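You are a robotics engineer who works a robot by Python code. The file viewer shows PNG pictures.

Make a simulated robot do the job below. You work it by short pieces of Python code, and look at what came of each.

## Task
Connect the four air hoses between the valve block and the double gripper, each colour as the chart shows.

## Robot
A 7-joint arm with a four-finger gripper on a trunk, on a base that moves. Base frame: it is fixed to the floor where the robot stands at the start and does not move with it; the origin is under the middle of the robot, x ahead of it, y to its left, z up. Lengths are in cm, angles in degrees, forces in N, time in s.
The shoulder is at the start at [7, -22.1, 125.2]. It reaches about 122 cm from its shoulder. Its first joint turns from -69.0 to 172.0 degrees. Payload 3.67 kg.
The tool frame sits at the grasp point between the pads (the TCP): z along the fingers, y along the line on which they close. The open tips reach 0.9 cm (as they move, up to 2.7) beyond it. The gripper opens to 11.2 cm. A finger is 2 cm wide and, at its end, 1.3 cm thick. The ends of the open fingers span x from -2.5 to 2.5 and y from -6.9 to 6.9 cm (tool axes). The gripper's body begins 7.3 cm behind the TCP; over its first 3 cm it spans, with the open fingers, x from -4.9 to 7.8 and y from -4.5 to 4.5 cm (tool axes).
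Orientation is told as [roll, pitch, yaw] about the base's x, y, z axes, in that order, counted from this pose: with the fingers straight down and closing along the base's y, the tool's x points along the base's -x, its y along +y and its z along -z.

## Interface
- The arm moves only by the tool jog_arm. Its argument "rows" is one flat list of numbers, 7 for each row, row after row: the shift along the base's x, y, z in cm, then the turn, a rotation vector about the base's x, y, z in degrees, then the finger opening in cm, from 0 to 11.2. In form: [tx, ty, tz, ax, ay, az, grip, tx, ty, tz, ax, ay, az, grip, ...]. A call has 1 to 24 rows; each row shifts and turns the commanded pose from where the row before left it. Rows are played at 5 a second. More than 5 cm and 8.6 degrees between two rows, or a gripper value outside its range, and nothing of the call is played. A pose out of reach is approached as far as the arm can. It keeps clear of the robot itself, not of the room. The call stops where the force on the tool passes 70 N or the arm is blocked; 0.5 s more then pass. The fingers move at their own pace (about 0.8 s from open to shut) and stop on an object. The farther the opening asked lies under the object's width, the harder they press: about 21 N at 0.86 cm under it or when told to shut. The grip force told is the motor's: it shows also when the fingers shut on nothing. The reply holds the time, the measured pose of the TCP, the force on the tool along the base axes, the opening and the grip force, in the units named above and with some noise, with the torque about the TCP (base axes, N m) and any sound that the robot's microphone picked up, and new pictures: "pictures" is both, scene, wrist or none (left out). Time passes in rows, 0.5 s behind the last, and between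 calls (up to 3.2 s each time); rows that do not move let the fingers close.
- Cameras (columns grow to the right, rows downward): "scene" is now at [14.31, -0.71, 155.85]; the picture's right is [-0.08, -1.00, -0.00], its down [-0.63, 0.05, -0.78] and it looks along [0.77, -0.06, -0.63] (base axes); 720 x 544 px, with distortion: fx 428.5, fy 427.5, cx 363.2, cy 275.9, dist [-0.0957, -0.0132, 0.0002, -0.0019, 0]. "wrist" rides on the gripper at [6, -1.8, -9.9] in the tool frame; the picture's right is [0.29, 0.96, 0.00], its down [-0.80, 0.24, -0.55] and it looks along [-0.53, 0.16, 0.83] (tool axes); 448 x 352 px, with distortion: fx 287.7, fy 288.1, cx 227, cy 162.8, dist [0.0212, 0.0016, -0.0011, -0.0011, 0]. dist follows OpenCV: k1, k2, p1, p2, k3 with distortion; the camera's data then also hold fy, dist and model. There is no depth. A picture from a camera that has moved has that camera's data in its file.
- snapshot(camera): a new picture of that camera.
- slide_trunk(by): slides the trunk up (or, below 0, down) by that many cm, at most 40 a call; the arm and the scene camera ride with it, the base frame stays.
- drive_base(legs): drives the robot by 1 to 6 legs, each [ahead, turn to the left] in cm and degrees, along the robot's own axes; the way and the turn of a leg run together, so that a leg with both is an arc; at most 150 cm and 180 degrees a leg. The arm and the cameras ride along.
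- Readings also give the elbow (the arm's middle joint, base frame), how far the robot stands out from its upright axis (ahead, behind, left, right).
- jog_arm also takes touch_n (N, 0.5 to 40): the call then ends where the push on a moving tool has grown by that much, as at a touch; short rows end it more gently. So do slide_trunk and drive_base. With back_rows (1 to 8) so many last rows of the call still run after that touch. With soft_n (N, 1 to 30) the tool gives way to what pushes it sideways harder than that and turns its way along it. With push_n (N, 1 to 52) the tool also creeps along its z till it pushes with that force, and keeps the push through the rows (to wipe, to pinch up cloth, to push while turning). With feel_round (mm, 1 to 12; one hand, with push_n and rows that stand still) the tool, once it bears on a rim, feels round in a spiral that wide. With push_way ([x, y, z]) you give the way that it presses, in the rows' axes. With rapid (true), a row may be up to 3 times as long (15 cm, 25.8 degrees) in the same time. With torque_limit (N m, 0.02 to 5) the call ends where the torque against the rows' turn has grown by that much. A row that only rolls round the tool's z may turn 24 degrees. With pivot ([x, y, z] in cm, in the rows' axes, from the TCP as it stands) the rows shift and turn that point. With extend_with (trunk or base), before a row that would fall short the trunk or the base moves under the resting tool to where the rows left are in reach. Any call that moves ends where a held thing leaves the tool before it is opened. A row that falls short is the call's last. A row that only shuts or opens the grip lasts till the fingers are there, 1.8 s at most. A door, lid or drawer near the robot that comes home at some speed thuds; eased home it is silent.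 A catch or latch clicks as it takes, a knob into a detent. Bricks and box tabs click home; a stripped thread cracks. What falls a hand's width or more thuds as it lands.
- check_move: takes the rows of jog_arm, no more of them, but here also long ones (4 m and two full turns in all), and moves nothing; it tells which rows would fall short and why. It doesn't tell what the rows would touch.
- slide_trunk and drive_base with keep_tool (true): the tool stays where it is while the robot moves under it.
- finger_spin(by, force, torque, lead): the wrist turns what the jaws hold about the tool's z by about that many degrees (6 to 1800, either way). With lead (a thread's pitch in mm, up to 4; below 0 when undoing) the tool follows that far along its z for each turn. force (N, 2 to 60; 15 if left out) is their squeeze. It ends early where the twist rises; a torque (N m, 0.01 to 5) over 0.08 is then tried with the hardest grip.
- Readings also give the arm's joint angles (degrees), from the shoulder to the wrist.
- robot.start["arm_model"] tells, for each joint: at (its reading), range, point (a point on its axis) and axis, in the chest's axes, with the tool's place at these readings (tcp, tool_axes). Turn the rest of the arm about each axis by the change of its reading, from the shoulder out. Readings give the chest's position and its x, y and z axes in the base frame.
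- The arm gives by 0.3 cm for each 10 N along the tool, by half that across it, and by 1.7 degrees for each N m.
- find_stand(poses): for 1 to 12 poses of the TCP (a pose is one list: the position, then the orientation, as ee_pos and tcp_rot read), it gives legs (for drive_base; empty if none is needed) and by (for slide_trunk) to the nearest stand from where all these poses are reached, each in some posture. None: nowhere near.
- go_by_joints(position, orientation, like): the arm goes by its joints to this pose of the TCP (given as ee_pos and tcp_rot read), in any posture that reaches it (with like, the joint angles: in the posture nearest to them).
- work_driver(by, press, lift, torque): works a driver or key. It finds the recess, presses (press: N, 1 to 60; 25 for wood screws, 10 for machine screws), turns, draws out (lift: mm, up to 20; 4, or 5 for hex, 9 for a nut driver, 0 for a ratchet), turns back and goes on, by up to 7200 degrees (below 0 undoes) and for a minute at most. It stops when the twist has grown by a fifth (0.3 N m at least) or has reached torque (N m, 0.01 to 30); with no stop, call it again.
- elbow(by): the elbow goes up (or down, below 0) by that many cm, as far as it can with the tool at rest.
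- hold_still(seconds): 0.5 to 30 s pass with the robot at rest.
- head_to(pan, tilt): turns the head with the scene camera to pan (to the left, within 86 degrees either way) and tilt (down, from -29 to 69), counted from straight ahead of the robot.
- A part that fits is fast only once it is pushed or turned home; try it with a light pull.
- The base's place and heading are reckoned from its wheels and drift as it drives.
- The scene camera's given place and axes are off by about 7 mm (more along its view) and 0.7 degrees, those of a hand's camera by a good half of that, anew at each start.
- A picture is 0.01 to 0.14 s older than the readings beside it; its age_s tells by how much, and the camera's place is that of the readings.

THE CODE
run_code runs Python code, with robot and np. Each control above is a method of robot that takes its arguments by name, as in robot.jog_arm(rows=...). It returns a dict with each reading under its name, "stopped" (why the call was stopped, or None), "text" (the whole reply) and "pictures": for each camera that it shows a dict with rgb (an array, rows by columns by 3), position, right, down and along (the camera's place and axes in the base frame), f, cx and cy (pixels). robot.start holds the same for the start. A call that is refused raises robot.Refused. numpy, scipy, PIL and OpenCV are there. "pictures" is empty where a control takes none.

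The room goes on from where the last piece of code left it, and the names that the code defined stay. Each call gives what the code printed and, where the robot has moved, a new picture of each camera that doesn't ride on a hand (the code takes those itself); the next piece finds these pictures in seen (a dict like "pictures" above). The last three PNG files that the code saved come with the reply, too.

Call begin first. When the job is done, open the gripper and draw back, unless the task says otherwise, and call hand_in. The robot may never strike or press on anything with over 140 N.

Request:
begin()

```text
The code runs in /workdir/runs/start0.
clock: 0.0
ee_pos: [47.62, 27.61, 118.77]
tcp_rot: [0.1, 0.0, -0.1]
force: [-0.6, -1.0, 0.0]
ft_torque: [-0.01, 0.01, 0.02]
gripper_width: 11.17
grasp_force: 0.1
joint angles: [121.1, 0.7, 81.5, 106.1, 118.6, 75.0, -80.8]
elbow: [51.66, -19.31, 151.75]
trunk travel left (down, up): [-70.0, 14.0]
robot x, y, heading: [-0.37, -0.22, 0.0]
stands out: [60.5, 28.0, 35.4, 30.0]
chest position: [0.03, 0.04, 125.15]
chest axes: [[1.0, 0.0, -0.0002], [0.0, 1.0, 0.0001], [0.0002, -0.0001, 1.0]]
head pan, tilt: [-4.4, 39.1]
at 0 s; pictures: scene
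```

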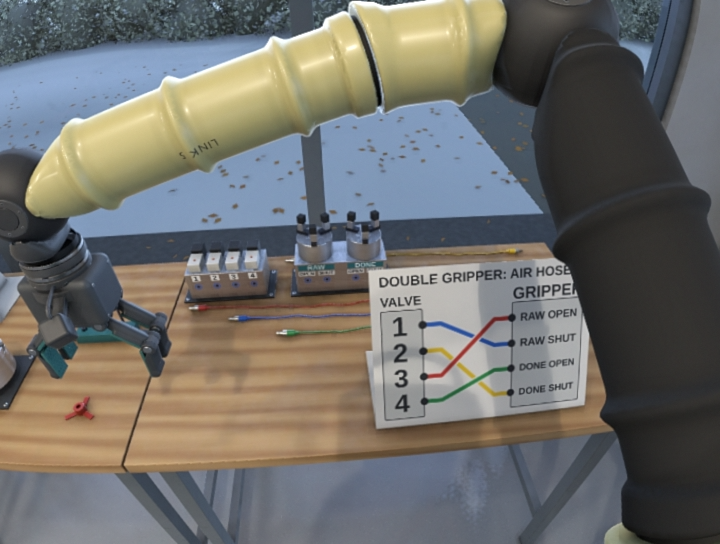

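```python
import cv2, json
from PIL import Image
print({k:v for k,v in robot.start.items() if k not in('pictures','text')})
p=robot.start['pictures']
print({c:{k:v for k,v in p[c].items() if k!='rgb'} for c in p})
s=robot.snapshot(camera='scene')
print(s['text'])
im=s['pictures']['scene']['rgb']
Image.fromarray(im).crop((160,190,620,440)).resize((1840,1000),Image.LANCZOS).save('a.png')
w=robot.snapshot(camera='wrist')
Image.fromarray(w['pictures']['wrist']['rgb']).resize((896,704),Image.LANCZOS).save('w.png')
```

```text
{'stopped': None, 'clock': 0.0, 'ee_pos': [47.62, 27.61, 118.77], 'tcp_rot': [0.1, 0.0, -0.1], 'force': [-0.6, -1.0, 0.0], 'ft_torque': [-0.01, 0.01, 0.02], 'gripper_width': 11.17, 'grasp_force': 0.1, 'joint angles': [121.1, 0.7, 81.5, 106.1, 118.6, 75.0, -80.8], 'elbow': [51.66, -19.31, 151.75], 'trunk travel left (down, up)': [-70.0, 14.0], 'robot x, y, heading': [-0.37, -0.22, 0.0], 'stands out': [60.5, 28.0, 35.4, 30.0], 'chest position': [0.03, 0.04, 125.15], 'chest axes': [[1.0, 0.0, -0.0002], [0.0, 1.0, 0.0001], [0.0002, -0.0001, 1.0]], 'head pan, tilt': [-4.4, 39.1], 'arm_model': {'at': [121.12, 0.73, 81.51, 106.08, 118.61, 75.01, -80.78], 'range': [[-66.0, 170.0], [-23.0, 147.0], [-147.0, 147.0], [2.0, 144.0], [-164.0, 164.0], [-115.0, 115.0], [-172.0, 172.0]], 'point': [[6.98, -13.61, 0.01], [6.98, -22.14, 0.01], [20.33, -22.33, 8.08], [51.8, -19.18, 26.46], [52.54, -3.57, 24.18], [47.53, 27.56, 15.75], [47.54, 27.56, 10.25]], 'axis': [[0.0, -1.0, 0.0001], [0.517, -0.0001, -0.856], [0.8559, -0.0126, 0.517], [-0.5098, 0.1476, 0.8475], [-0.1535, 0.9538, -0.2584], [-0.9873, -0.1592, -0.0012], [0.0011, 0.0004, -1.0]], 'slides': [False, False, False, False, False, False, False], 'tcp': [47.56, 27.57, -6.4], 'tool_axes': [[-1.0, 0.0011, -0.0011], [0.0011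, 1.0, 0.0004], [0.0011, 0.0004, -1.0]]}}
{'scene': {'position': array([ 14.31,  -0.71, 155.85]), 'right': array([-7.590e-02, -9.971e-01, -1.000e-04]), 'down': array([-0.6284,  0.0479, -0.7764]), 'along': array([ 0.7742, -0.0589, -0.6302]), 'f': 428.5, 'cx': 363.2, 'cy': 275.9, 'fy': 427.5, 'dist': array([-0.0957, -0.0132,  0.0002, -0.0019,  0.    ]), 'model': 'radial', 'age_s': 0.102}, 'wrist': {'position': array([ 41.45,  25.75, 128.53]), 'right': array([-0.2874,  0.9578, -0.001 ]), 'down': array([0.7971, 0.2397, 0.5543]), 'along': array([ 0.5311,  0.1584, -0.8323]), 'f': 287.7, 'cx': 227.0, 'cy': 162.8, 'fy': 288.1, 'dist': array([ 0.0212,  0.0016, -0.0011, -0.0011,  0.    ]), 'model': 'radial', 'age_s': 0.11}}
taken
at 0 s; pictures: a.png, w.png
```

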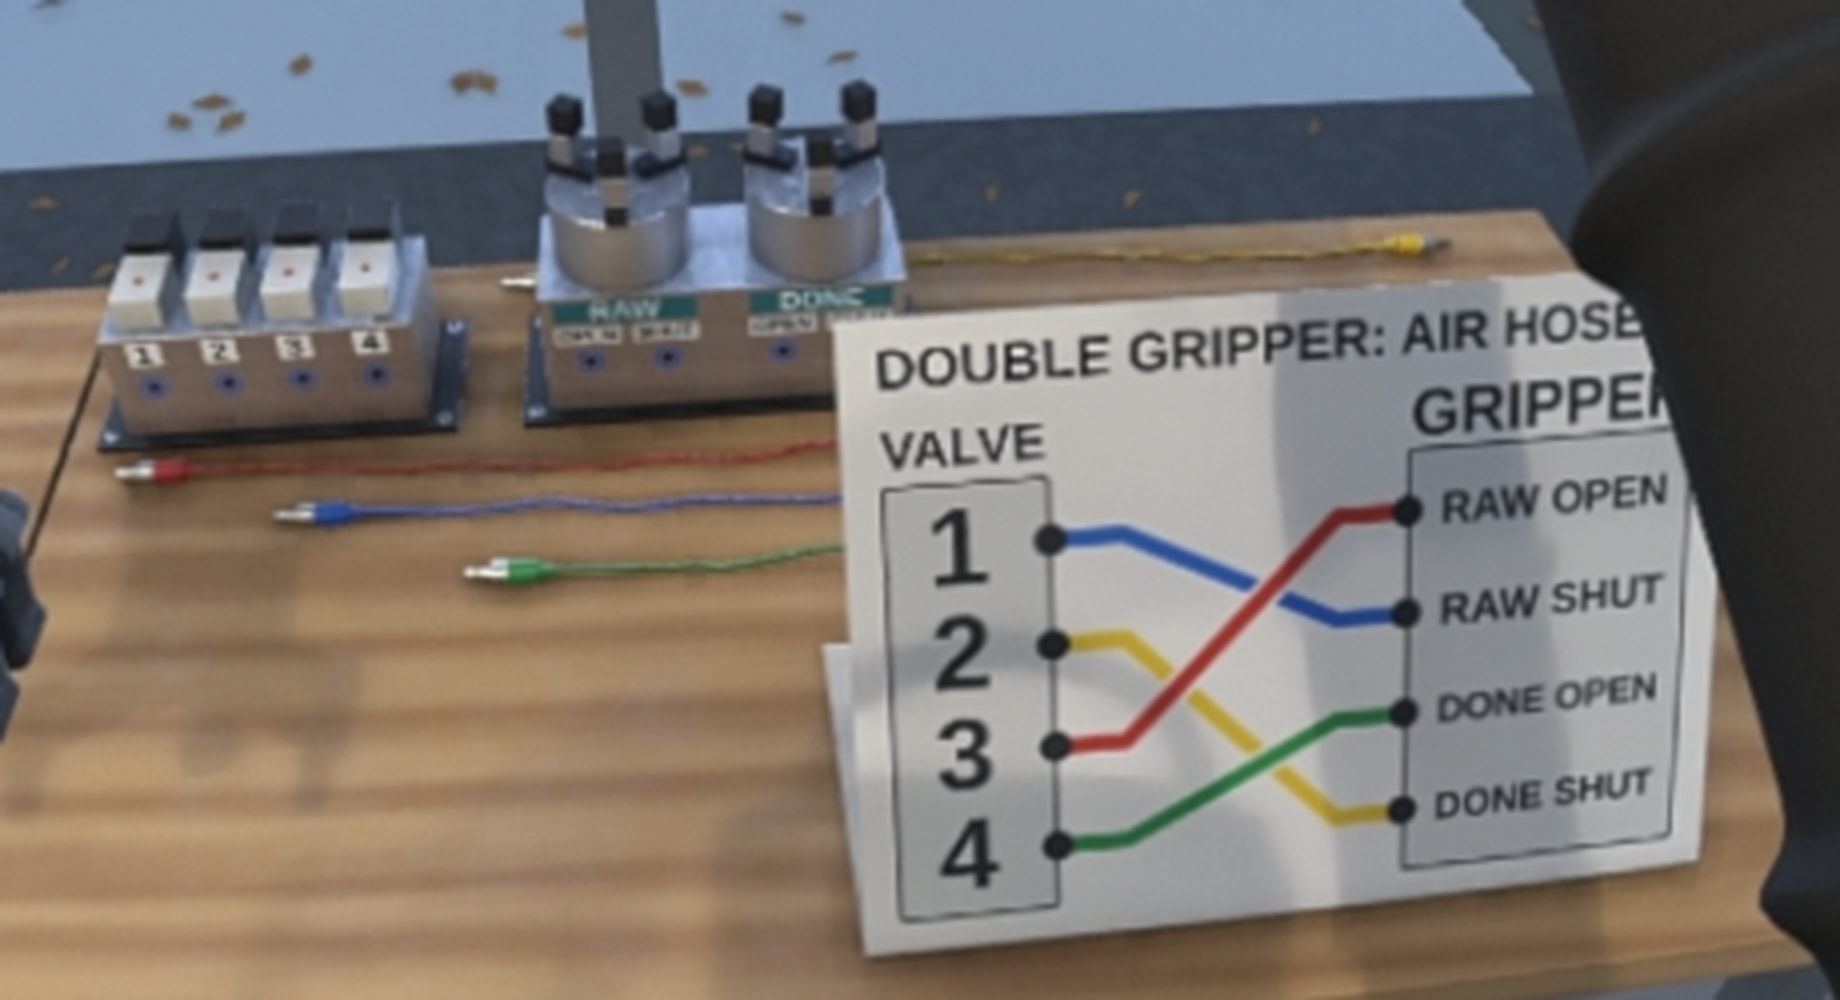

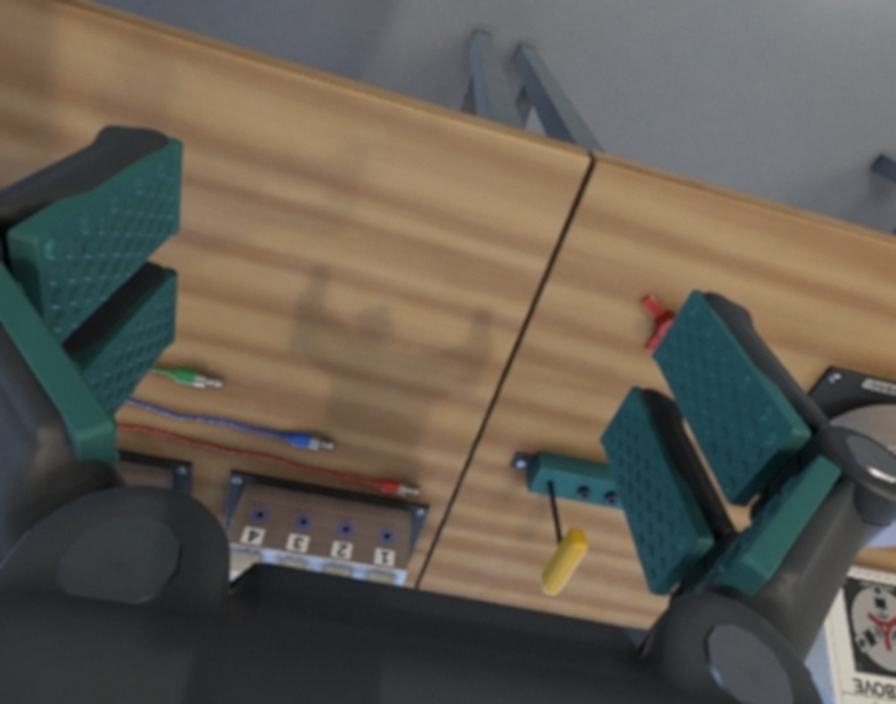

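```python
from scipy.spatial.transform import Rotation as Rot
np.set_printoptions(precision=2,suppress=True,linewidth=160)
def camK(c): return np.array([[c['f'],0,c['cx']],[0,c.get('fy',c['f']),c['cy']],[0,0,1.]])
def camR(c): return np.array([c['right'],c['down'],c['along']],float)
def ray(c,uv):
    n=cv2.undistortPointsIter(np.array([[uv]],float),camK(c),np.array(c['dist'],float),None,None,(3,50,1e-9))[0,0]
    d=camR(c).T@np.array([n[0],n[1],1]); return np.array(c['position'],float),d/np.linalg.norm(d)
def proj(c,P):
    P=np.atleast_2d(np.array(P,float)); q=(P-c['position'])@camR(c).T
    uv,_=cv2.projectPoints(q,np.zeros(3),np.zeros(3),camK(c),np.array(c['dist'],float)); return uv.reshape(-1,2).squeeze()
def onz(c,uv,z):
    o,d=ray(c,uv); return o+d*(z-o[2])/d[2]
def tri(obs):
    A=np.zeros((3,3));b=np.zeros(3);rs=[]
    for c,uv in obs:
        o,d=ray(c,uv);M=np.eye(3)-np.outer(d,d);A+=M;b+=M@o;rs.append((M,o))
    P=np.linalg.solve(A,b); return P,[round(float(np.linalg.norm(M@(P-o))),2) for M,o in rs]
S0=s['pictures']['scene'];W0=w['pictures']['wrist']
print(tri([(S0,(160+118/4,190+472/4)),(W0,(418/2,492/2))]))
print(tri([(S0,(160+276/4,190+516/4)),(W0,(333/2,447/2))]))
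print(tri([(S0,(160+466/4,190+573/4)),(W0,(222/2,384/2))]))
for a,b in [((154,386),(387,537)),((229,383),(346,529)),((302,378),(303,522)),((377,373),(260,515))]:
    print(tri([(S0,(160+a[0]/4,190+a[1]/4)),(W0,(b[0]/2,b[1]/2))]))
```

```text
(array([95.7 , 37.44, 81.75]), [0.03, 0.03])
(array([90.17, 26.26, 82.6 ]), [0.01, 0.01])
(array([83.61, 14.06, 83.58]), [0.02, 0.02])
(array([99.01, 34.81, 86.13]), [0.09, 0.09])
(array([98.82, 29.96, 86.22]), [0.07, 0.07])
(array([98.08, 25.07, 86.91]), [0.04, 0.04])
(array([98.15, 20.36, 86.97]), [0.04, 0.04])
at 0 s; pictures: none, as the robot has not moved
```

```python
for n,uv in dict(chartBL=(376,429),chartBR=(585,405),chartback=(366,352),edge1=(125,470),edge2=(610,433),far=(545,243),yel=(520,251),yel2=(286,261)).items():
    print(n,onz(S0,uv,81.5))
for z in (100,105,110): print(z,onz(S0,(369,270),z))
r=robot.head_to(pan=25,tilt=42)
print(r['text'])
S1=r['pictures']['scene']
```

```text
chartBL [58.66 -6.58 81.5 ]
chartBR [ 59.8  -50.26  81.5 ]
chartback [78.28 -6.22 81.5 ]
edge1 [52.54 40.09 81.5 ]
edge2 [ 52.84 -52.52  81.5 ]
far [117.59 -65.38  81.5 ]
yel [113.97 -55.75  81.5 ]
yel2 [114.16  14.02  81.5 ]
100 [ 84.8  -7.3 100. ]
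105 [ 78.49  -6.71 105.  ]
110 [ 72.18  -6.12 110.  ]
clock: 1.3
ee_pos: [47.62, 27.61, 118.77]
tcp_rot: [0.1, 0.0, -0.1]
force: [0.2, -0.3, 0.1]
ft_torque: [-0.01, 0.02, 0.03]
gripper_width: 11.17
grasp_force: 0.1
joint angles: [121.1, 0.7, 81.5, 106.1, 118.6, 75.0, -80.8]
elbow: [51.66, -19.31, 151.75]
trunk travel left (down, up): [-70.0, 14.0]
robot x, y, heading: [-0.37, -0.22, 0.0]
stands out: [60.5, 28.0, 35.4, 30.0]
chest position: [0.03, 0.04, 125.15]
chest axes: [[1.0, 0.0, -0.0002], [0.0, 1.0, 0.0001], [0.0002, -0.0001, 1.0]]
head pan, tilt: [25.0, 42.0]
at 1 s; pictures: scene
```

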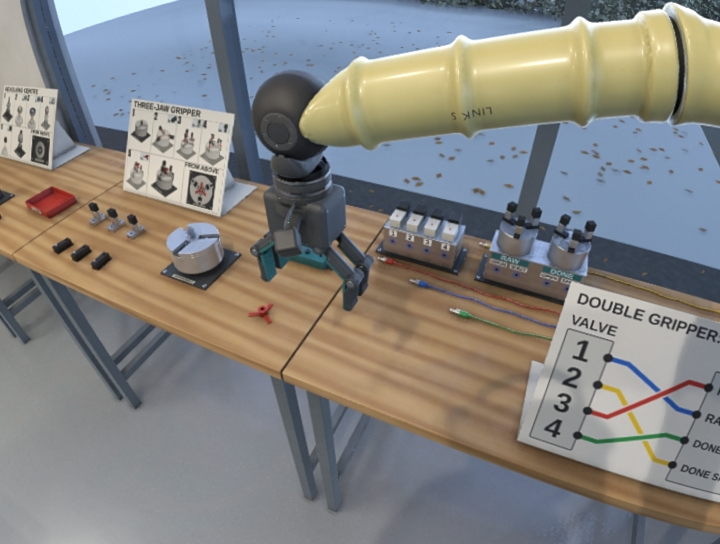

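```python
r=robot.head_to(pan=10,tilt=69); S2=r['pictures']['scene']; Image.fromarray(S2['rgb']).save('a.png')
r=robot.head_to(pan=80,tilt=60); S3=r['pictures']['scene']; Image.fromarray(S3['rgb']).save('b.png')
r=robot.head_to(pan=-40,tilt=45); S4=r['pictures']['scene']
print(S2['position'],S3['position'],S4['position'])
```

```text
[ 10.88   1.03 151.84] [  6.26   6.99 152.85] [ 11.76  -5.65 154.94]
at 7 s; pictures: scene, a.png, b.png
```

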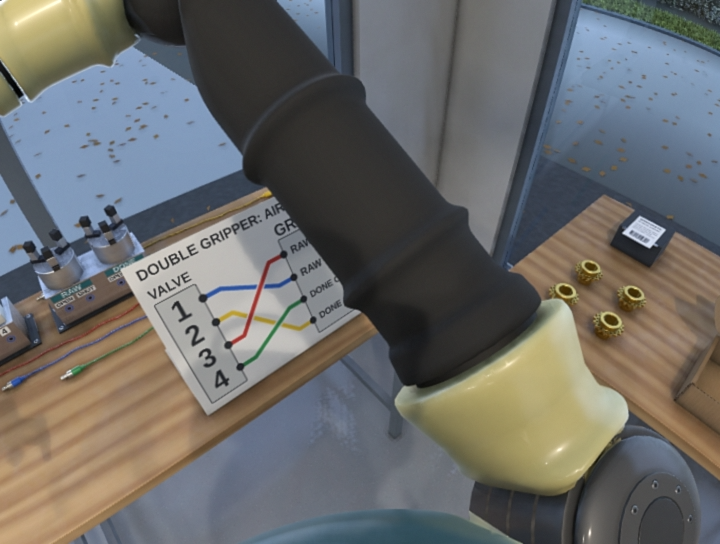

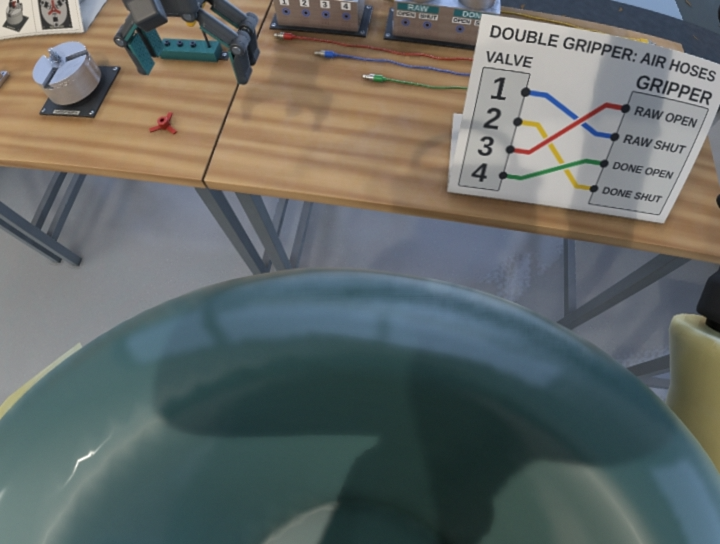

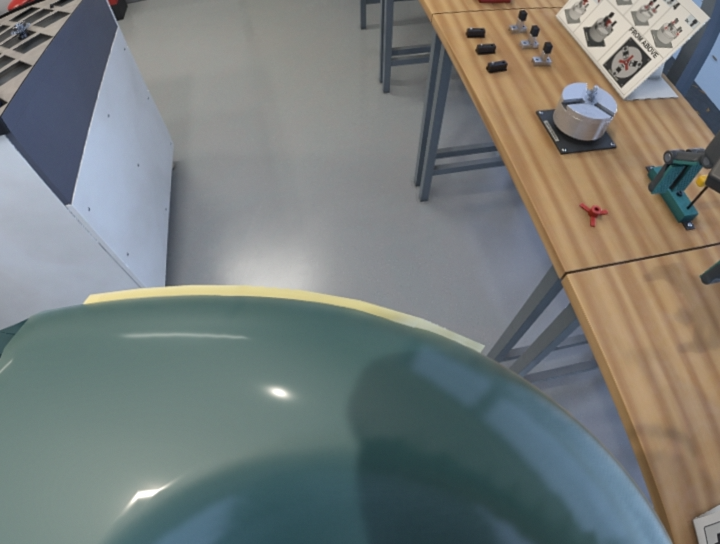

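```python
print(onz(S3,(175,165),0),onz(S3,(166,285),0))
for z in (80,100,110,120): print(z,onz(S3,(68,205),z),onz(S3,(105,0),z))
print(onz(S2,(262,270),0),onz(S2,(565,320),0), onz(S2,(205,185),81.5))
print(robot.find_stand(poses=[[90,35,86,0,-30,0],[90,-15,86,0,-30,0],[114,14,83,0,0,90],[114,-55,83,0,0,90],[84,-45,83,0,0,90]]))
```

```text
[-59.8  172.98   0.  ] [-59.78 103.55   0.  ]
80 [-50.27  78.78  80.  ] [-60.45 182.27  80.  ]
100 [-34.75  59.07 100.  ] [-42.13 134.15 100.  ]
110 [-26.99  49.22 110.  ] [-32.98 110.09 110.  ]
120 [-19.23  39.36 120.  ] [-23.82  86.03 120.  ]
[64.79 50.12  0.  ] [ 64.97 -66.28   0.  ] [51.32 39.67 81.5 ]
{'stopped': None, 'text': 'legs: [[37.5, 0.0]]\nby: 0.0', 'legs': [[37.5, 0.0]], 'by': 0.0, 'pictures': {}}
at 7 s; pictures: scene
```

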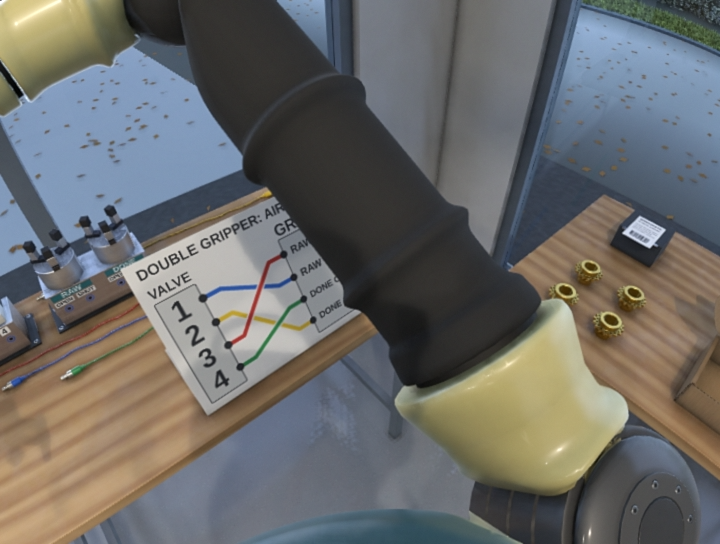

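```python
r=robot.slide_trunk(by=8); print(r['text'])
r=robot.head_to(pan=-8,tilt=45)
r=robot.drive_base(legs=[[0,70],[25,0],[0,-70],[10,0]]); print(r['text'])
S5=r['pictures']['scene']
```

```text
clock: 8.4
ee_pos: [47.63, 27.54, 126.71]
tcp_rot: [0.1, 0.0, -0.1]
force: [0.3, 0.3, 0.0]
ft_torque: [0.02, 0.02, -0.01]
gripper_width: 11.17
grasp_force: 0.1
joint angles: [121.1, 0.7, 81.4, 106.0, 118.6, 75.0, -80.8]
elbow: [51.64, -19.09, 159.37]
trunk travel left (down, up): [-78.0, 6.0]
robot x, y, heading: [-0.37, -0.22, 0.0]
stands out: [60.5, 28.0, 35.4, 30.0]
chest position: [0.04, -0.03, 133.27]
chest axes: [[1.0, 0.0, -0.0005], [0.0, 1.0, 0.0001], [0.0005, -0.0001, 1.0]]
head pan, tilt: [-40.0, 45.0]
clock: 19.2
ee_pos: [65.13, 52.01, 126.92]
tcp_rot: [0.1, -0.1, 0.9]
force: [-0.8, -0.5, 0.5]
ft_torque: [0.01, 0.01, -0.02]
gripper_width: 11.17
grasp_force: 0.0
joint angles: [121.1, 0.7, 81.5, 106.1, 118.6, 75.0, -80.8]
elbow: [70.4, 5.45, 159.67]
trunk travel left (down, up): [-78.0, 6.0]
robot x, y, heading: [18.0, 23.75, 1.2]
stands out: [60.4, 28.0, 35.4, 30.0]
chest position: [18.0, 23.61, 133.12]
chest axes: [[0.9999, 0.0163, 0.0006], [-0.0163, 0.9999, 0.0001], [-0.0006, -0.0001, 1.0]]
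head pan, tilt: [-8.1, 45.0]
at 19 s; pictures: scene
```

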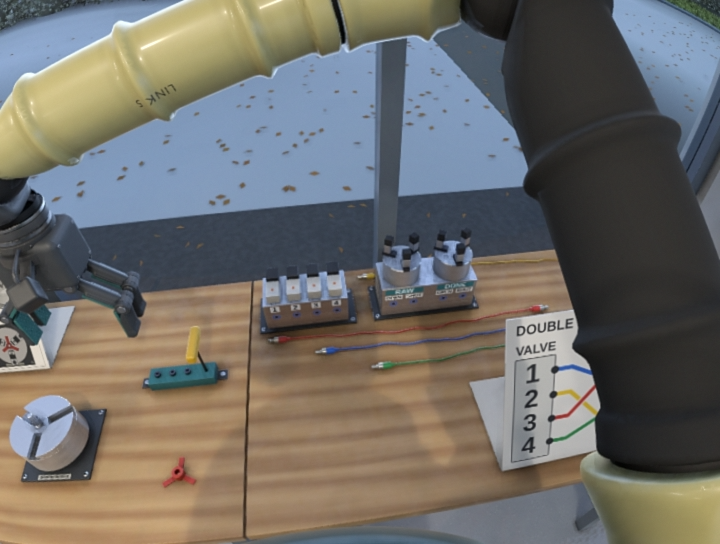

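```python
R0=np.diag([-1.,1,-1])
def rpy2R(rpy): return Rot.from_euler('xyz',rpy,degrees=True).as_matrix()@R0
def R2rpy(R): return Rot.from_matrix(R@R0.T).as_euler('xyz',degrees=True)
class St: pass
st=St(); st.r=r; st.grip=11.2
def upd(r):
    st.r=r; return r
def cur(): return np.array(st.r['ee_pos'],float), rpy2R(st.r['tcp_rot'])
def brief(r=None):
    r=r or st.r
    print('t',r['clock'],'pos',r['ee_pos'],'rot',r['tcp_rot'],'F',r['force'],'T',r['ft_torque'],'w',r['gripper_width'],'gf',r['grasp_force'],'\n   q',r['joint angles'],'elb',r['elbow'],'STOP:' ,r['stopped'], [ (k,r[k]) for k in r if 'sound' in k or 'heard' in k])
def mkrows(p0,Ra,p1,Rb,grip,step=3.0,astep=6.0,n=None):
    d=np.array(p1,float)-p0; rv=Rot.from_matrix(Rb@Ra.T).as_rotvec(degrees=True)
    n=n or max(1,int(np.ceil(max(np.linalg.norm(d)/step,np.linalg.norm(rv)/astep))))
    return [list(d/n)+list(rv/n)+[grip] for i in range(n)]
def play(rows,**kw):
    out=None
    for i in range(0,len(rows),24):
        out=upd(robot.jog_arm(rows=[float(x) for row in rows[i:i+24] for x in row],**kw))
        if out['stopped']: print('STOPPED',out['stopped']); break
    st.grip=rows[-1][6]
    return out
def goto(p,rpy=None,grip=None,step=3.0,astep=6.0,check=True,**kw):
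    p0,Ra=cur(); Rb=Ra if rpy is None else (rpy if np.shape(rpy)==(3,3) else rpy2R(rpy))
    g=st.grip if grip is None else grip
    rows=mkrows(p0,Ra,p,Rb,g,step,astep)
    return play(rows,**kw)
def chk(p,rpy):
    p0,Ra=cur(); rows=mkrows(p0,Ra,p,rpy2R(rpy),st.grip,n=12)
    print(robot.check_move(rows=[float(x) for row in rows for x in row])['text'])
def snap(cam='wrist'): return robot.snapshot(camera=cam)['pictures'][cam]
def save(c,name,k=2,box=None):
    im=Image.fromarray(c['rgb'])
    if box: im=im.crop(box)
    im.resize((int(im.width*k),int(im.height*k)),Image.LANCZOS).save(name)
chk([72,20,112],[0,0,0])
```

```text
every row is in reach
at 19 s; pictures: scene
```

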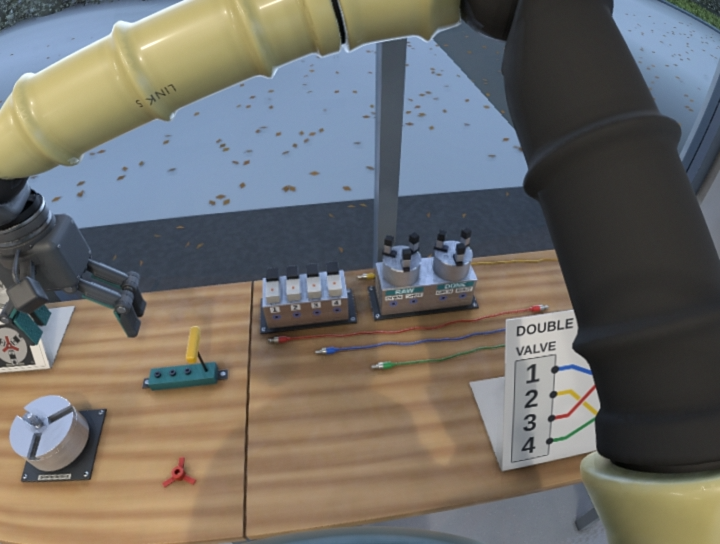

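```python
goto([78,24,108],[0,0,0]); brief()
W1=snap(); save(W1,'a.png')
goto([86,24,100],[0,-10,0]); brief()
W2=snap(); save(W2,'b.png')
```

```text
t 22.2 pos [77.97, 23.94, 107.92] rot [0.2, 0.3, -0.1] F [-0.8, -0.3, 0.7] T [-0.02, 0.05, 0.02] w 11.17 gf 0.2 
   q [111.0, 28.8, 62.4, 118.7, 99.2, 66.5, -95.5] elb [70.4, -19.85, 148.51] STOP: None []
t 23.6 pos [85.96, 24.07, 99.95] rot [-0.3, -10.2, 0.1] F [-0.1, -0.6, 0.4] T [0.03, -0.07, 0.0] w 11.17 gf 0.0 
   q [106.5, 25.0, 56.7, 111.9, 83.7, 60.1, -92.3] elb [72.73, -17.04, 144.96] STOP: None []
at 24 s; pictures: scene, a.png, b.png
```

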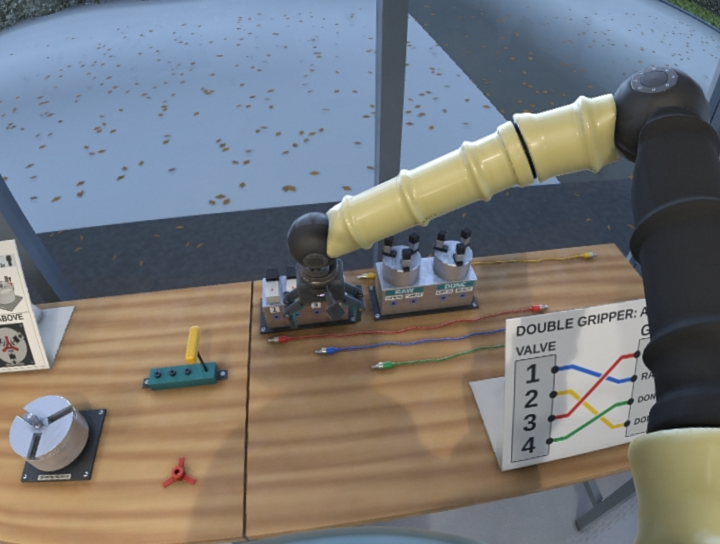

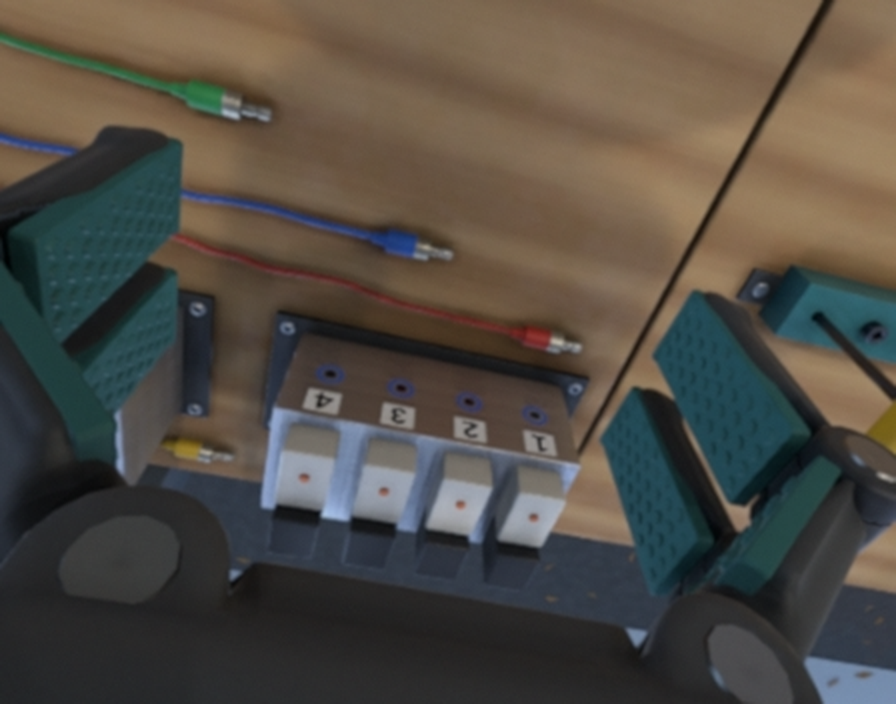

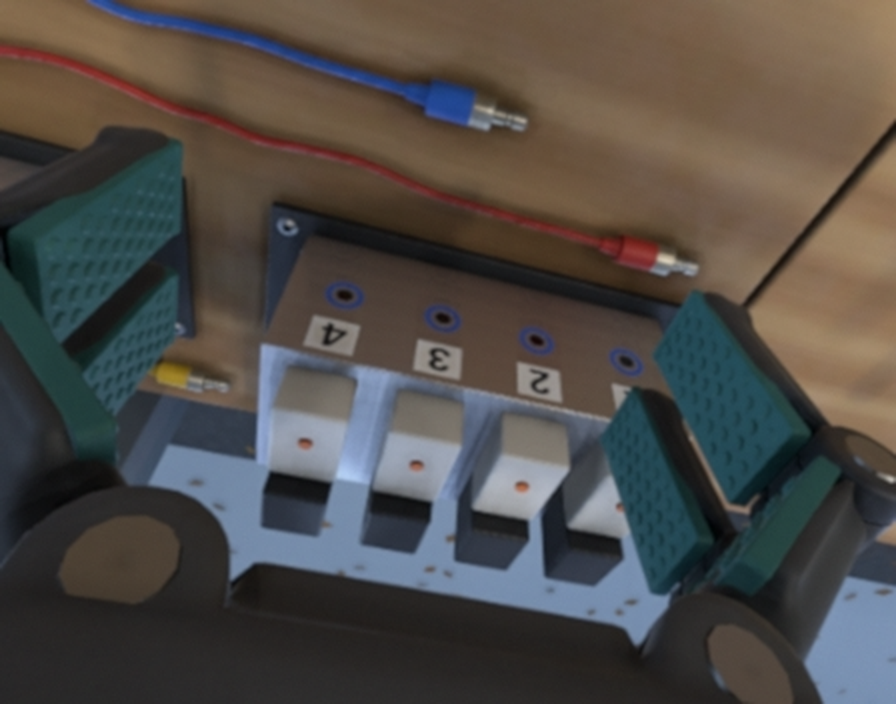

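```python
def snapw():
    o=robot.snapshot(camera='wrist'); c=o['pictures']['wrist']; c['tcp']=np.array(st.r['ee_pos'],float); c['rot']=np.array(st.r['tcp_rot'],float); c['q']=st.r['joint angles']; return c
print(robot.snapshot(camera='wrist').keys())
for n,a,b in [('p1',(535,414),(626,361)),('p2',(469,401),(536,340)),('p3',(400,387),(443,318)),('p4',(330,374),(345,295)),
   ('redtip',(582,348),(698,270)),('redsl0',(549,340),(655,258)),('redsl1',(522,335),(620,251)),('bluetip',(453,256),(527,124)),('bsl0',(416,247),(474,108)),('bsl1',(386,241),(428,98)),('yeltip',(233,458),(229,387)),('screw',(288,328),(288,227)),('cornerTop',(274,408),(262,344)),('dot4',(304,478),(305,443))]:
    print(n,tri([(W1,np.array(a)/2-.25),(W2,np.array(b)/2-.25)]))
```

```text
dict_keys(['stopped', 'text', 'taken', 'pictures'])
p1 (array([93.97, 33.89, 90.82]), [0.22, 0.22])
p2 (array([93.04, 29.25, 92.07]), [0.18, 0.18])
p3 (array([89.92, 24.71, 95.83]), [0.06, 0.06])
p4 (array([91.06, 21.47, 94.65]), [0.16, 0.16])
redtip (array([91.31, 36.93, 86.22]), [0.25, 0.25])
redsl0 (array([90.8 , 34.21, 87.11]), [0.26, 0.26])
redsl1 (array([90.2 , 31.97, 88.34]), [0.28, 0.28])
bluetip (array([88.67, 27.24, 82.84]), [0.19, 0.19])
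bsl0 (array([89.27, 24.8 , 81.61]), [0.18, 0.18])
bsl1 (array([90.88, 22.71, 78.41]), [0.11, 0.11])
yeltip (array([107.08,  15.73,  87.21]), [0.18, 0.18])
screw (array([95.74, 17.76, 85.56]), [0.25, 0.25])
cornerTop (array([94.06, 19.07, 94.79]), [0.19, 0.19])
dot4 (array([96.11, 21.39, 97.08]), [0.1, 0.1])
at 24 s; pictures: none, as the robot has not moved
```

```python
for n,a,b in [('TL',(369,270),(506,317)),('BL',(376,429),(504,470)),('back',(366,352),(470,382)),('redtip',(189.5,308),(268,341)),('greentip',(276.5,333),(371,366))]:
    print(n,tri([(S0,a),(S5,b)]))
views=[]
for p,rpy in [([84,36,100],[0,-10,-20]),([84,14,100],[0,-10,20]),([87,6,102],[0,-10,0])]:
    goto(p,rpy); upd(robot.hold_still(seconds=0.5)); brief(); views.append(snapw())
for i,n in enumerate('abc'): save(views[i],n+'.png')
```

```text
TL (array([ 72.54,  -6.08, 109.57]), [0.14, 0.14])
BL (array([56.4 , -6.25, 85.2 ]), [0.06, 0.06])
back (array([76.09, -5.91, 83.8 ]), [0.21, 0.21])
redtip (array([92.33, 36.43, 84.27]), [0.6, 0.6])
greentip (array([82.92, 14.22, 83.95]), [0.42, 0.42])
t 25.6 pos [84.16, 36.02, 99.92] rot [-0.1, -9.9, -20.0] F [-0.2, 0.5, -0.7] T [0.02, 0.03, -0.02] w 11.17 gf 0.0 
   q [104.5, 11.6, 60.8, 105.1, 87.8, 65.1, -66.7] elb [75.64, -5.21, 144.13] STOP: None []
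t 28.2 pos [83.97, 14.03, 99.9] rot [0.0, -10.4, 19.9] F [-0.9, -0.3, -0.4] T [-0.01, 0.0, 0.02] w 11.17 gf 0.0 
   q [109.2, 37.7, 52.4, 119.2, 81.1, 55.3, -117.5] elb [67.34, -27.35, 145.77] STOP: None []
t 29.9 pos [86.9, 5.79, 101.96] rot [0.2, -9.7, -0.1] F [-0.3, -1.3, 0.0] T [0.0, 0.01, 0.0] w 11.17 gf 0.0 
   q [111.9, 44.2, 51.0, 116.8, 83.9, 59.0, -107.7] elb [63.04, -31.91, 145.63] STOP: None []
at 30 s; pictures: scene, a.png, b.png, c.png
```

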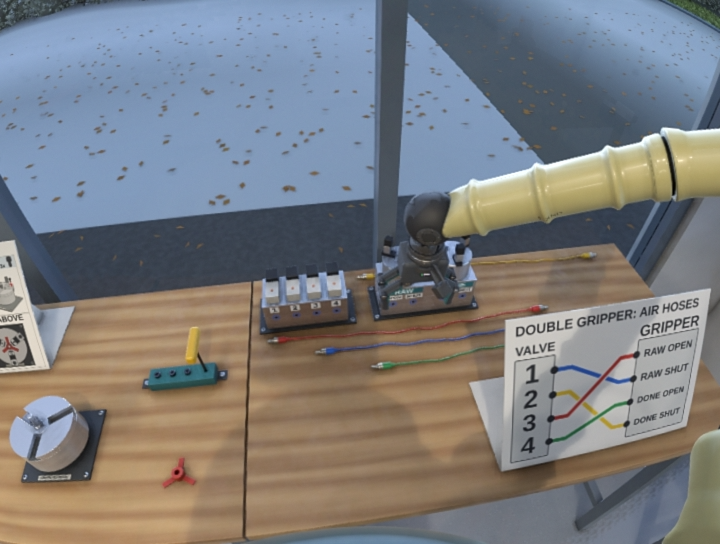

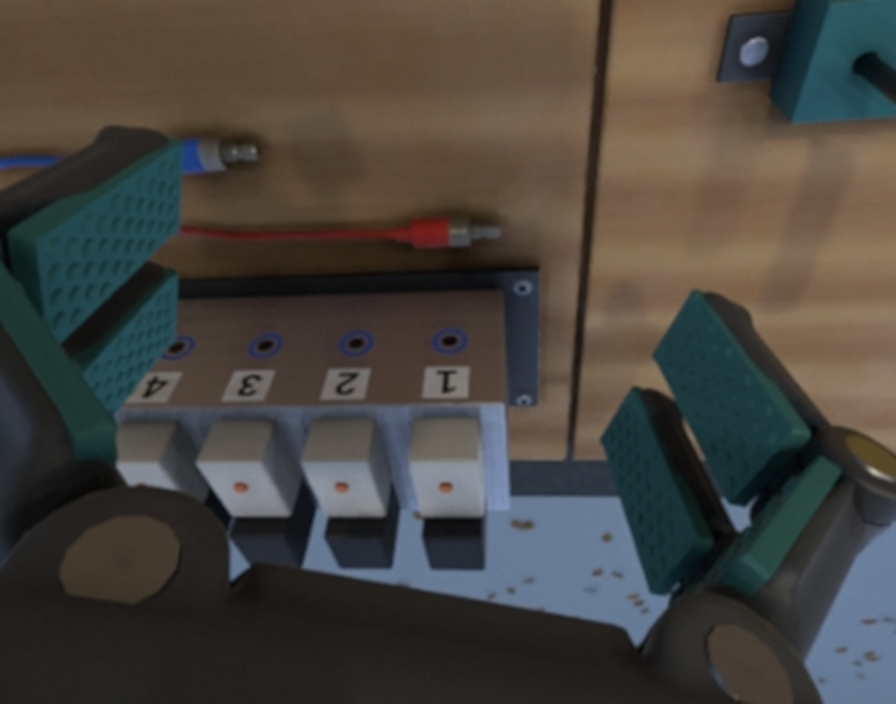

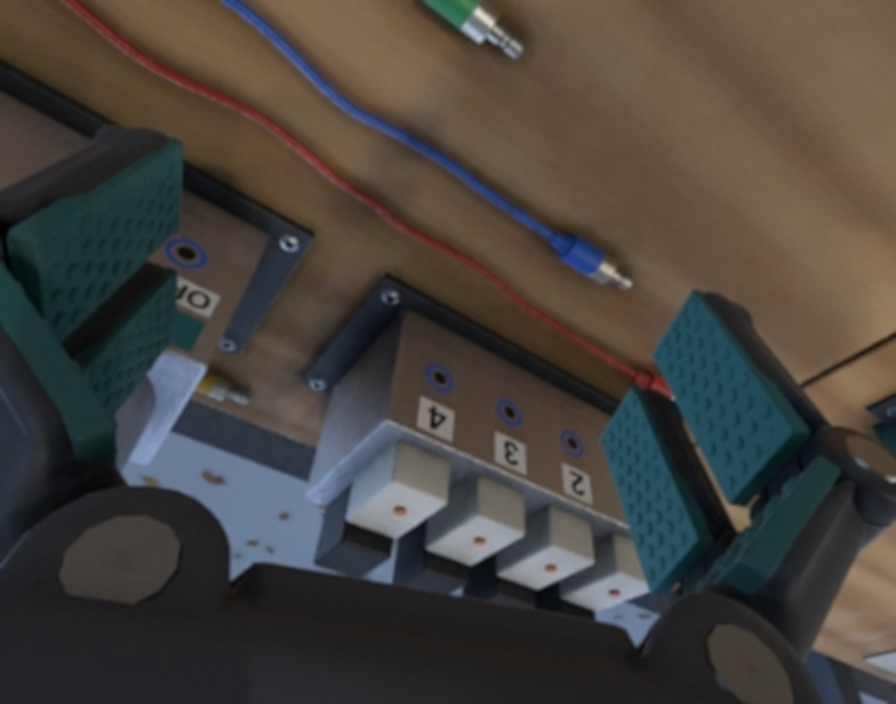

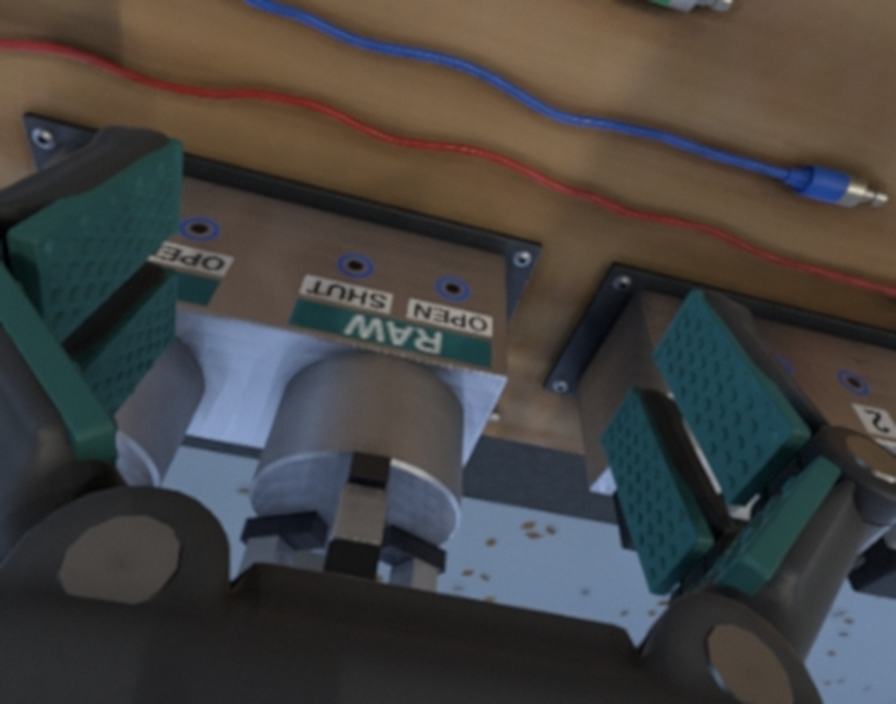

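```python
def P2(a): return np.array(a,float)/2-.25
def ringc(c,uv,rad=14):
    # centre of blue ring: weighted ellipse fit of blueness
    im=c['rgb'].astype(float); u,v=uv
    for it in range(3):
        x0,y0=int(round(u))-rad,int(round(v))-rad
        x0=max(x0,0);y0=max(y0,0)
        pt=im[y0:y0+2*rad+1,x0:x0+2*rad+1]
        b=pt[...,2]-pt[...,0]; bg=np.median(np.r_[b[0],b[-1],b[:,0],b[:,-1]])
        wgt=np.clip((b-bg)-0.35*(b.max()-bg),0,None)
        yy,xx=np.mgrid[:pt.shape[0],:pt.shape[1]]
        m=wgt>0
        X=xx[m]-rad;Y=yy[m]-rad;Wt=np.sqrt(wgt[m])
        A=np.c_[X*X,X*Y,Y*Y,X,Y]; co=np.linalg.lstsq(A*Wt[:,None],Wt,rcond=None)[0]
        cc=np.linalg.solve([[2*co[0],co[1]],[co[1],2*co[2]]],[-co[3],-co[4]])
        u,v=x0+rad+cc[0],y0+rad+cc[1]
    return np.array([u,v])
Va,Vb,Vc=views
obs={'v1':[(W1,(535,414)),(W2,(626,361)),(Va,(450,341))],
'v2':[(W1,(469,401)),(W2,(536,340)),(Va,(356,343)),(Vb,(572,443))],
'v3':[(W1,(400,387)),(W2,(443,318)),(Va,(265,345)),(Vb,(510,412)),(Vc,(853,381))],
'v4':[(W1,(330,374)),(W2,(345,295)),(Vb,(440,378))],
'g1':[(Vb,(187,253)),(Vc,(453,288))]}
for k,o in obs.items():
    oo=[(c,ringc(c,P2(a),12)) for c,a in o]
    print(k,tri(oo),[np.round(b-P2(a[1]),1) for (c,b),a in zip(oo,o)])
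for n,o in dict(redtip=[(W2,(698,270)),(Va,(501,232))],redsl0=[(W2,(655,258)),(Va,(450,232))],redsl1=[(W2,(620,251)),(Va,(412,234))],
  bluetip=[(W2,(527,124)),(Va,(258,152)),(Vb,(632,287)),(Vc,(886,200))],bsl0=[(W2,(474,108)),(Va,(198,155)),(Vb,(597,265)),(Vc,(845,190))],bsl1=[(W2,(428,98)),(Vb,(570,248)),(Vc,(808,181))],
  screw=[(W2,(288,227)),(Vb,(390,297)),(Vc,(624,282))],vtop=[(W2,(262,344)),(Vb,(387,420))],dot4=[(W2,(305,443)),(Vb,(400,511))],gtop=[(Vb,(205,363)),(Vc,(505,375))],gscrew=[(Vb,(289,242)),(Vc,(522,259))],gplate=[(Vb,(313,233)),(Vc,(542,243))],yeltip=[(W2,(229,387)),(Vb,(248,400))]).items():
    print(n,tri([(c,P2(a)) for c,a in o]))
```

```text
v1 (array([95.05, 34.58, 89.51]), [0.17, 0.31, 0.15]) [array([-0.3,  0.5]), array([-0. ,  0.4]), array([-0.4,  0. ])]
v2 (array([95.28, 30.13, 89.49]), [0.16, 0.25, 0.24, 0.17]) [array([-0.1,  0.9]), array([0. , 0.3]), array([-0.1,  0.1]), array([-0.1,  0. ])]
v3 (array([94.16, 25.77, 90.98]), [0.41, 0.31, 0.76, 1.08, 1.35]) [array([0.3, 0.6]), array([-0.3,  0.2]), array([-0. ,  0.2]), array([-0.5,  0.2]), array([-0. ,  0.7])]
v4 (array([95.49, 21.22, 89.64]), [0.28, 0.19, 0.12]) [array([-0., -0.]), array([-0.4,  0. ]), array([-0.5, -0. ])]
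g1 (array([97.86,  8.31, 87.66]), [0.11, 0.11]) [array([-1.7, -0.2]), array([-0.5,  0.3])]
redtip (array([91.49, 37.08, 86.01]), [0.2, 0.2])
redsl0 (array([91.37, 34.72, 86.18]), [0.25, 0.25])
redsl1 (array([91.42, 32.95, 86.28]), [0.29, 0.29])
bluetip (array([87.49, 26.74, 85.75]), [0.14, 0.37, 0.29, 0.34])
bsl0 (array([87.45, 24.32, 86.06]), [0.24, 0.44, 0.19, 0.36])
bsl1 (array([87.9 , 22.78, 85.6 ]), [0.07, 0.3, 0.23])
screw (array([96.28, 17.83, 85.19]), [0.06, 0.23, 0.18])
vtop (array([95.89, 18.88, 93.27]), [0.03, 0.03])
dot4 (array([98.2 , 21.4 , 95.71]), [0.02, 0.02])
gtop (array([98.15, 11.23, 92.55]), [0.12, 0.12])
gscrew (array([97.91, 12.35, 83.27]), [0.07, 0.07])
gplate (array([96.67, 13.11, 83.07]), [0.11, 0.11])
yeltip (array([109.23,  15.41,  85.64]), [0.06, 0.06])
at 30 s; pictures: none, as the robot has not moved
```

```python
camT=np.array([6,-1.8,-9.9]); camA=np.array([-0.53,0.16,0.83]);camA/=np.linalg.norm(camA)
def lookpose(target,rpy,dist):
    R=rpy2R(rpy); cam=np.array(target)-R@camA*dist; return cam-R@camT
def handpts(p,R,g=11.2):
    pts=[[x,y,z] for x in(-2.5,2.5) for y in(-g/2-1.3,g/2+1.3) for z in (2.7,)]+[[x,y,z] for x in(-4.9,7.8) for y in(-4.5,4.5) for z in(-7.3,-10.3)]
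    return p+np.array(pts)@R.T
plan=[]
for rpy,dist in [([0,-20,35],27),([0,-5,50],29),([0,-30,0],26),([20,-15,0],27),([0,0,-10],29),([0,-15,-40],27),([0,-5,-65],30),([-20,-15,-10],27),([0,-35,-20],24),([0,-15,-15],23)]:
    p=lookpose([95.5,28,89.5],rpy,dist); h=handpts(p,rpy2R(rpy))
    print(rpy,p,'minz',h[:,2].min().round(1),'maxx',h[:,0].max().round(1)); plan.append((p,rpy))
```

```text
[0, -20, 35] [87.01 18.97 98.45] minz 95.1 maxx 93.6
[0, -5, 50] [ 90.86  18.04 102.85] minz 99.9 maxx 97.9
[0, -30, 0] [82.87 25.63 95.75] minz 92.2 maxx 86.4
[20, -15, 0] [84.61 21.33 97.91] minz 92.5 maxx 88.3
[0, 0, -10] [ 85.74  26.83 103.73] minz 101.0 maxx 91.3
[0, -15, -40] [85.21 33.33 99.47] minz 96.2 maxx 92.0
[0, -5, -65] [ 88.03  36.89 103.63] minz 100.7 maxx 95.4
[-20, -15, -10] [84.67 31.86 99.58] minz 94.2 maxx 89.3
[0, -35, -20] [84.18 29.94 93.87] minz 90.2 maxx 89.9
[0, -15, -15] [86.9  28.35 96.81] minz 93.6 maxx 91.7
at 30 s; pictures: none, as the robot has not moved
```

```python
plan[1]=(lookpose([95.5,28,89.5],[0,-5,50],32),[0,-5,50])
goto([84,12,104],[0,-10,15])
cal=[]
for p,rpy in plan:
    o=goto(p,rpy,step=2.5,astep=6)
    if o['stopped']: break
    upd(robot.hold_still(seconds=0.6)); cal.append(snapw()); print(np.array(st.r['ee_pos'])-p,np.array(st.r['tcp_rot'])-rpy,st.r['joint angles'])
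def sheet(cs,name,cols=4,k=1):
    ims=[cv2.resize(c['rgb'] if isinstance(c,dict) else c,None,fx=k,fy=k,interpolation=cv2.INTER_CUBIC) for c in cs]
    while len(ims)%cols: ims.append(np.zeros_like(ims[0]))
    Image.fromarray(np.vstack([np.hstack(ims[i:i+cols]) for i in range(0,len(ims),cols)])).save(name)
sheet(cal,'a.png')
```

```text
[ 0.02 -0.07 -0.03] [-0.1 -0.2  0.1] [106.4, 35.1, 52.9, 117.0, 70.8, 46.4, -124.8]
[0.05 0.04 0.05] [0.2 0.  0.1] [111.4, 33.2, 55.3, 107.5, 100.1, 59.1, -162.3]
[-0.01 -0.01  0.02] [0.1 0.2 0. ] [100.9, 22.8, 54.6, 121.4, 49.8, 66.8, -66.2]
[ 0.03 -0.07  0.05] [-0.1 -0.1 -0.1] [102.9, 37.5, 55.0, 118.9, 69.4, 40.2, -91.8]
[-0.12  0.01 -0.17] [-0.2 -0.1  0.1] [108.4, 22.0, 58.4, 106.5, 100.8, 62.5, -92.2]
[0.1  0.03 0.18] [-0.1  0.   0.2] [109.6, 7.7, 53.2, 104.6, 90.1, 63.2, -46.3]
[-0.06  0.02  0.01] [ 0.1 -0.2 -0.2] [108.0, 9.0, 59.3, 96.1, 103.4, 65.9, -34.3]
[ 0.   -0.09 -0.03] [ 0.2  0.2 -0.1] [109.2, 3.9, 52.7, 101.9, 93.4, 74.8, -74.6]
[ 0.02 -0.   -0.21] [-0.1  0.   0. ] [107.7, 4.1, 45.0, 113.6, 59.7, 67.7, -38.9]
[0.01 0.2  0.17] [ 0.  -0.1  0. ] [109.5, 13.9, 49.4, 108.5, 81.6, 55.3, -68.9]
at 53 s; pictures: scene, a.png
```

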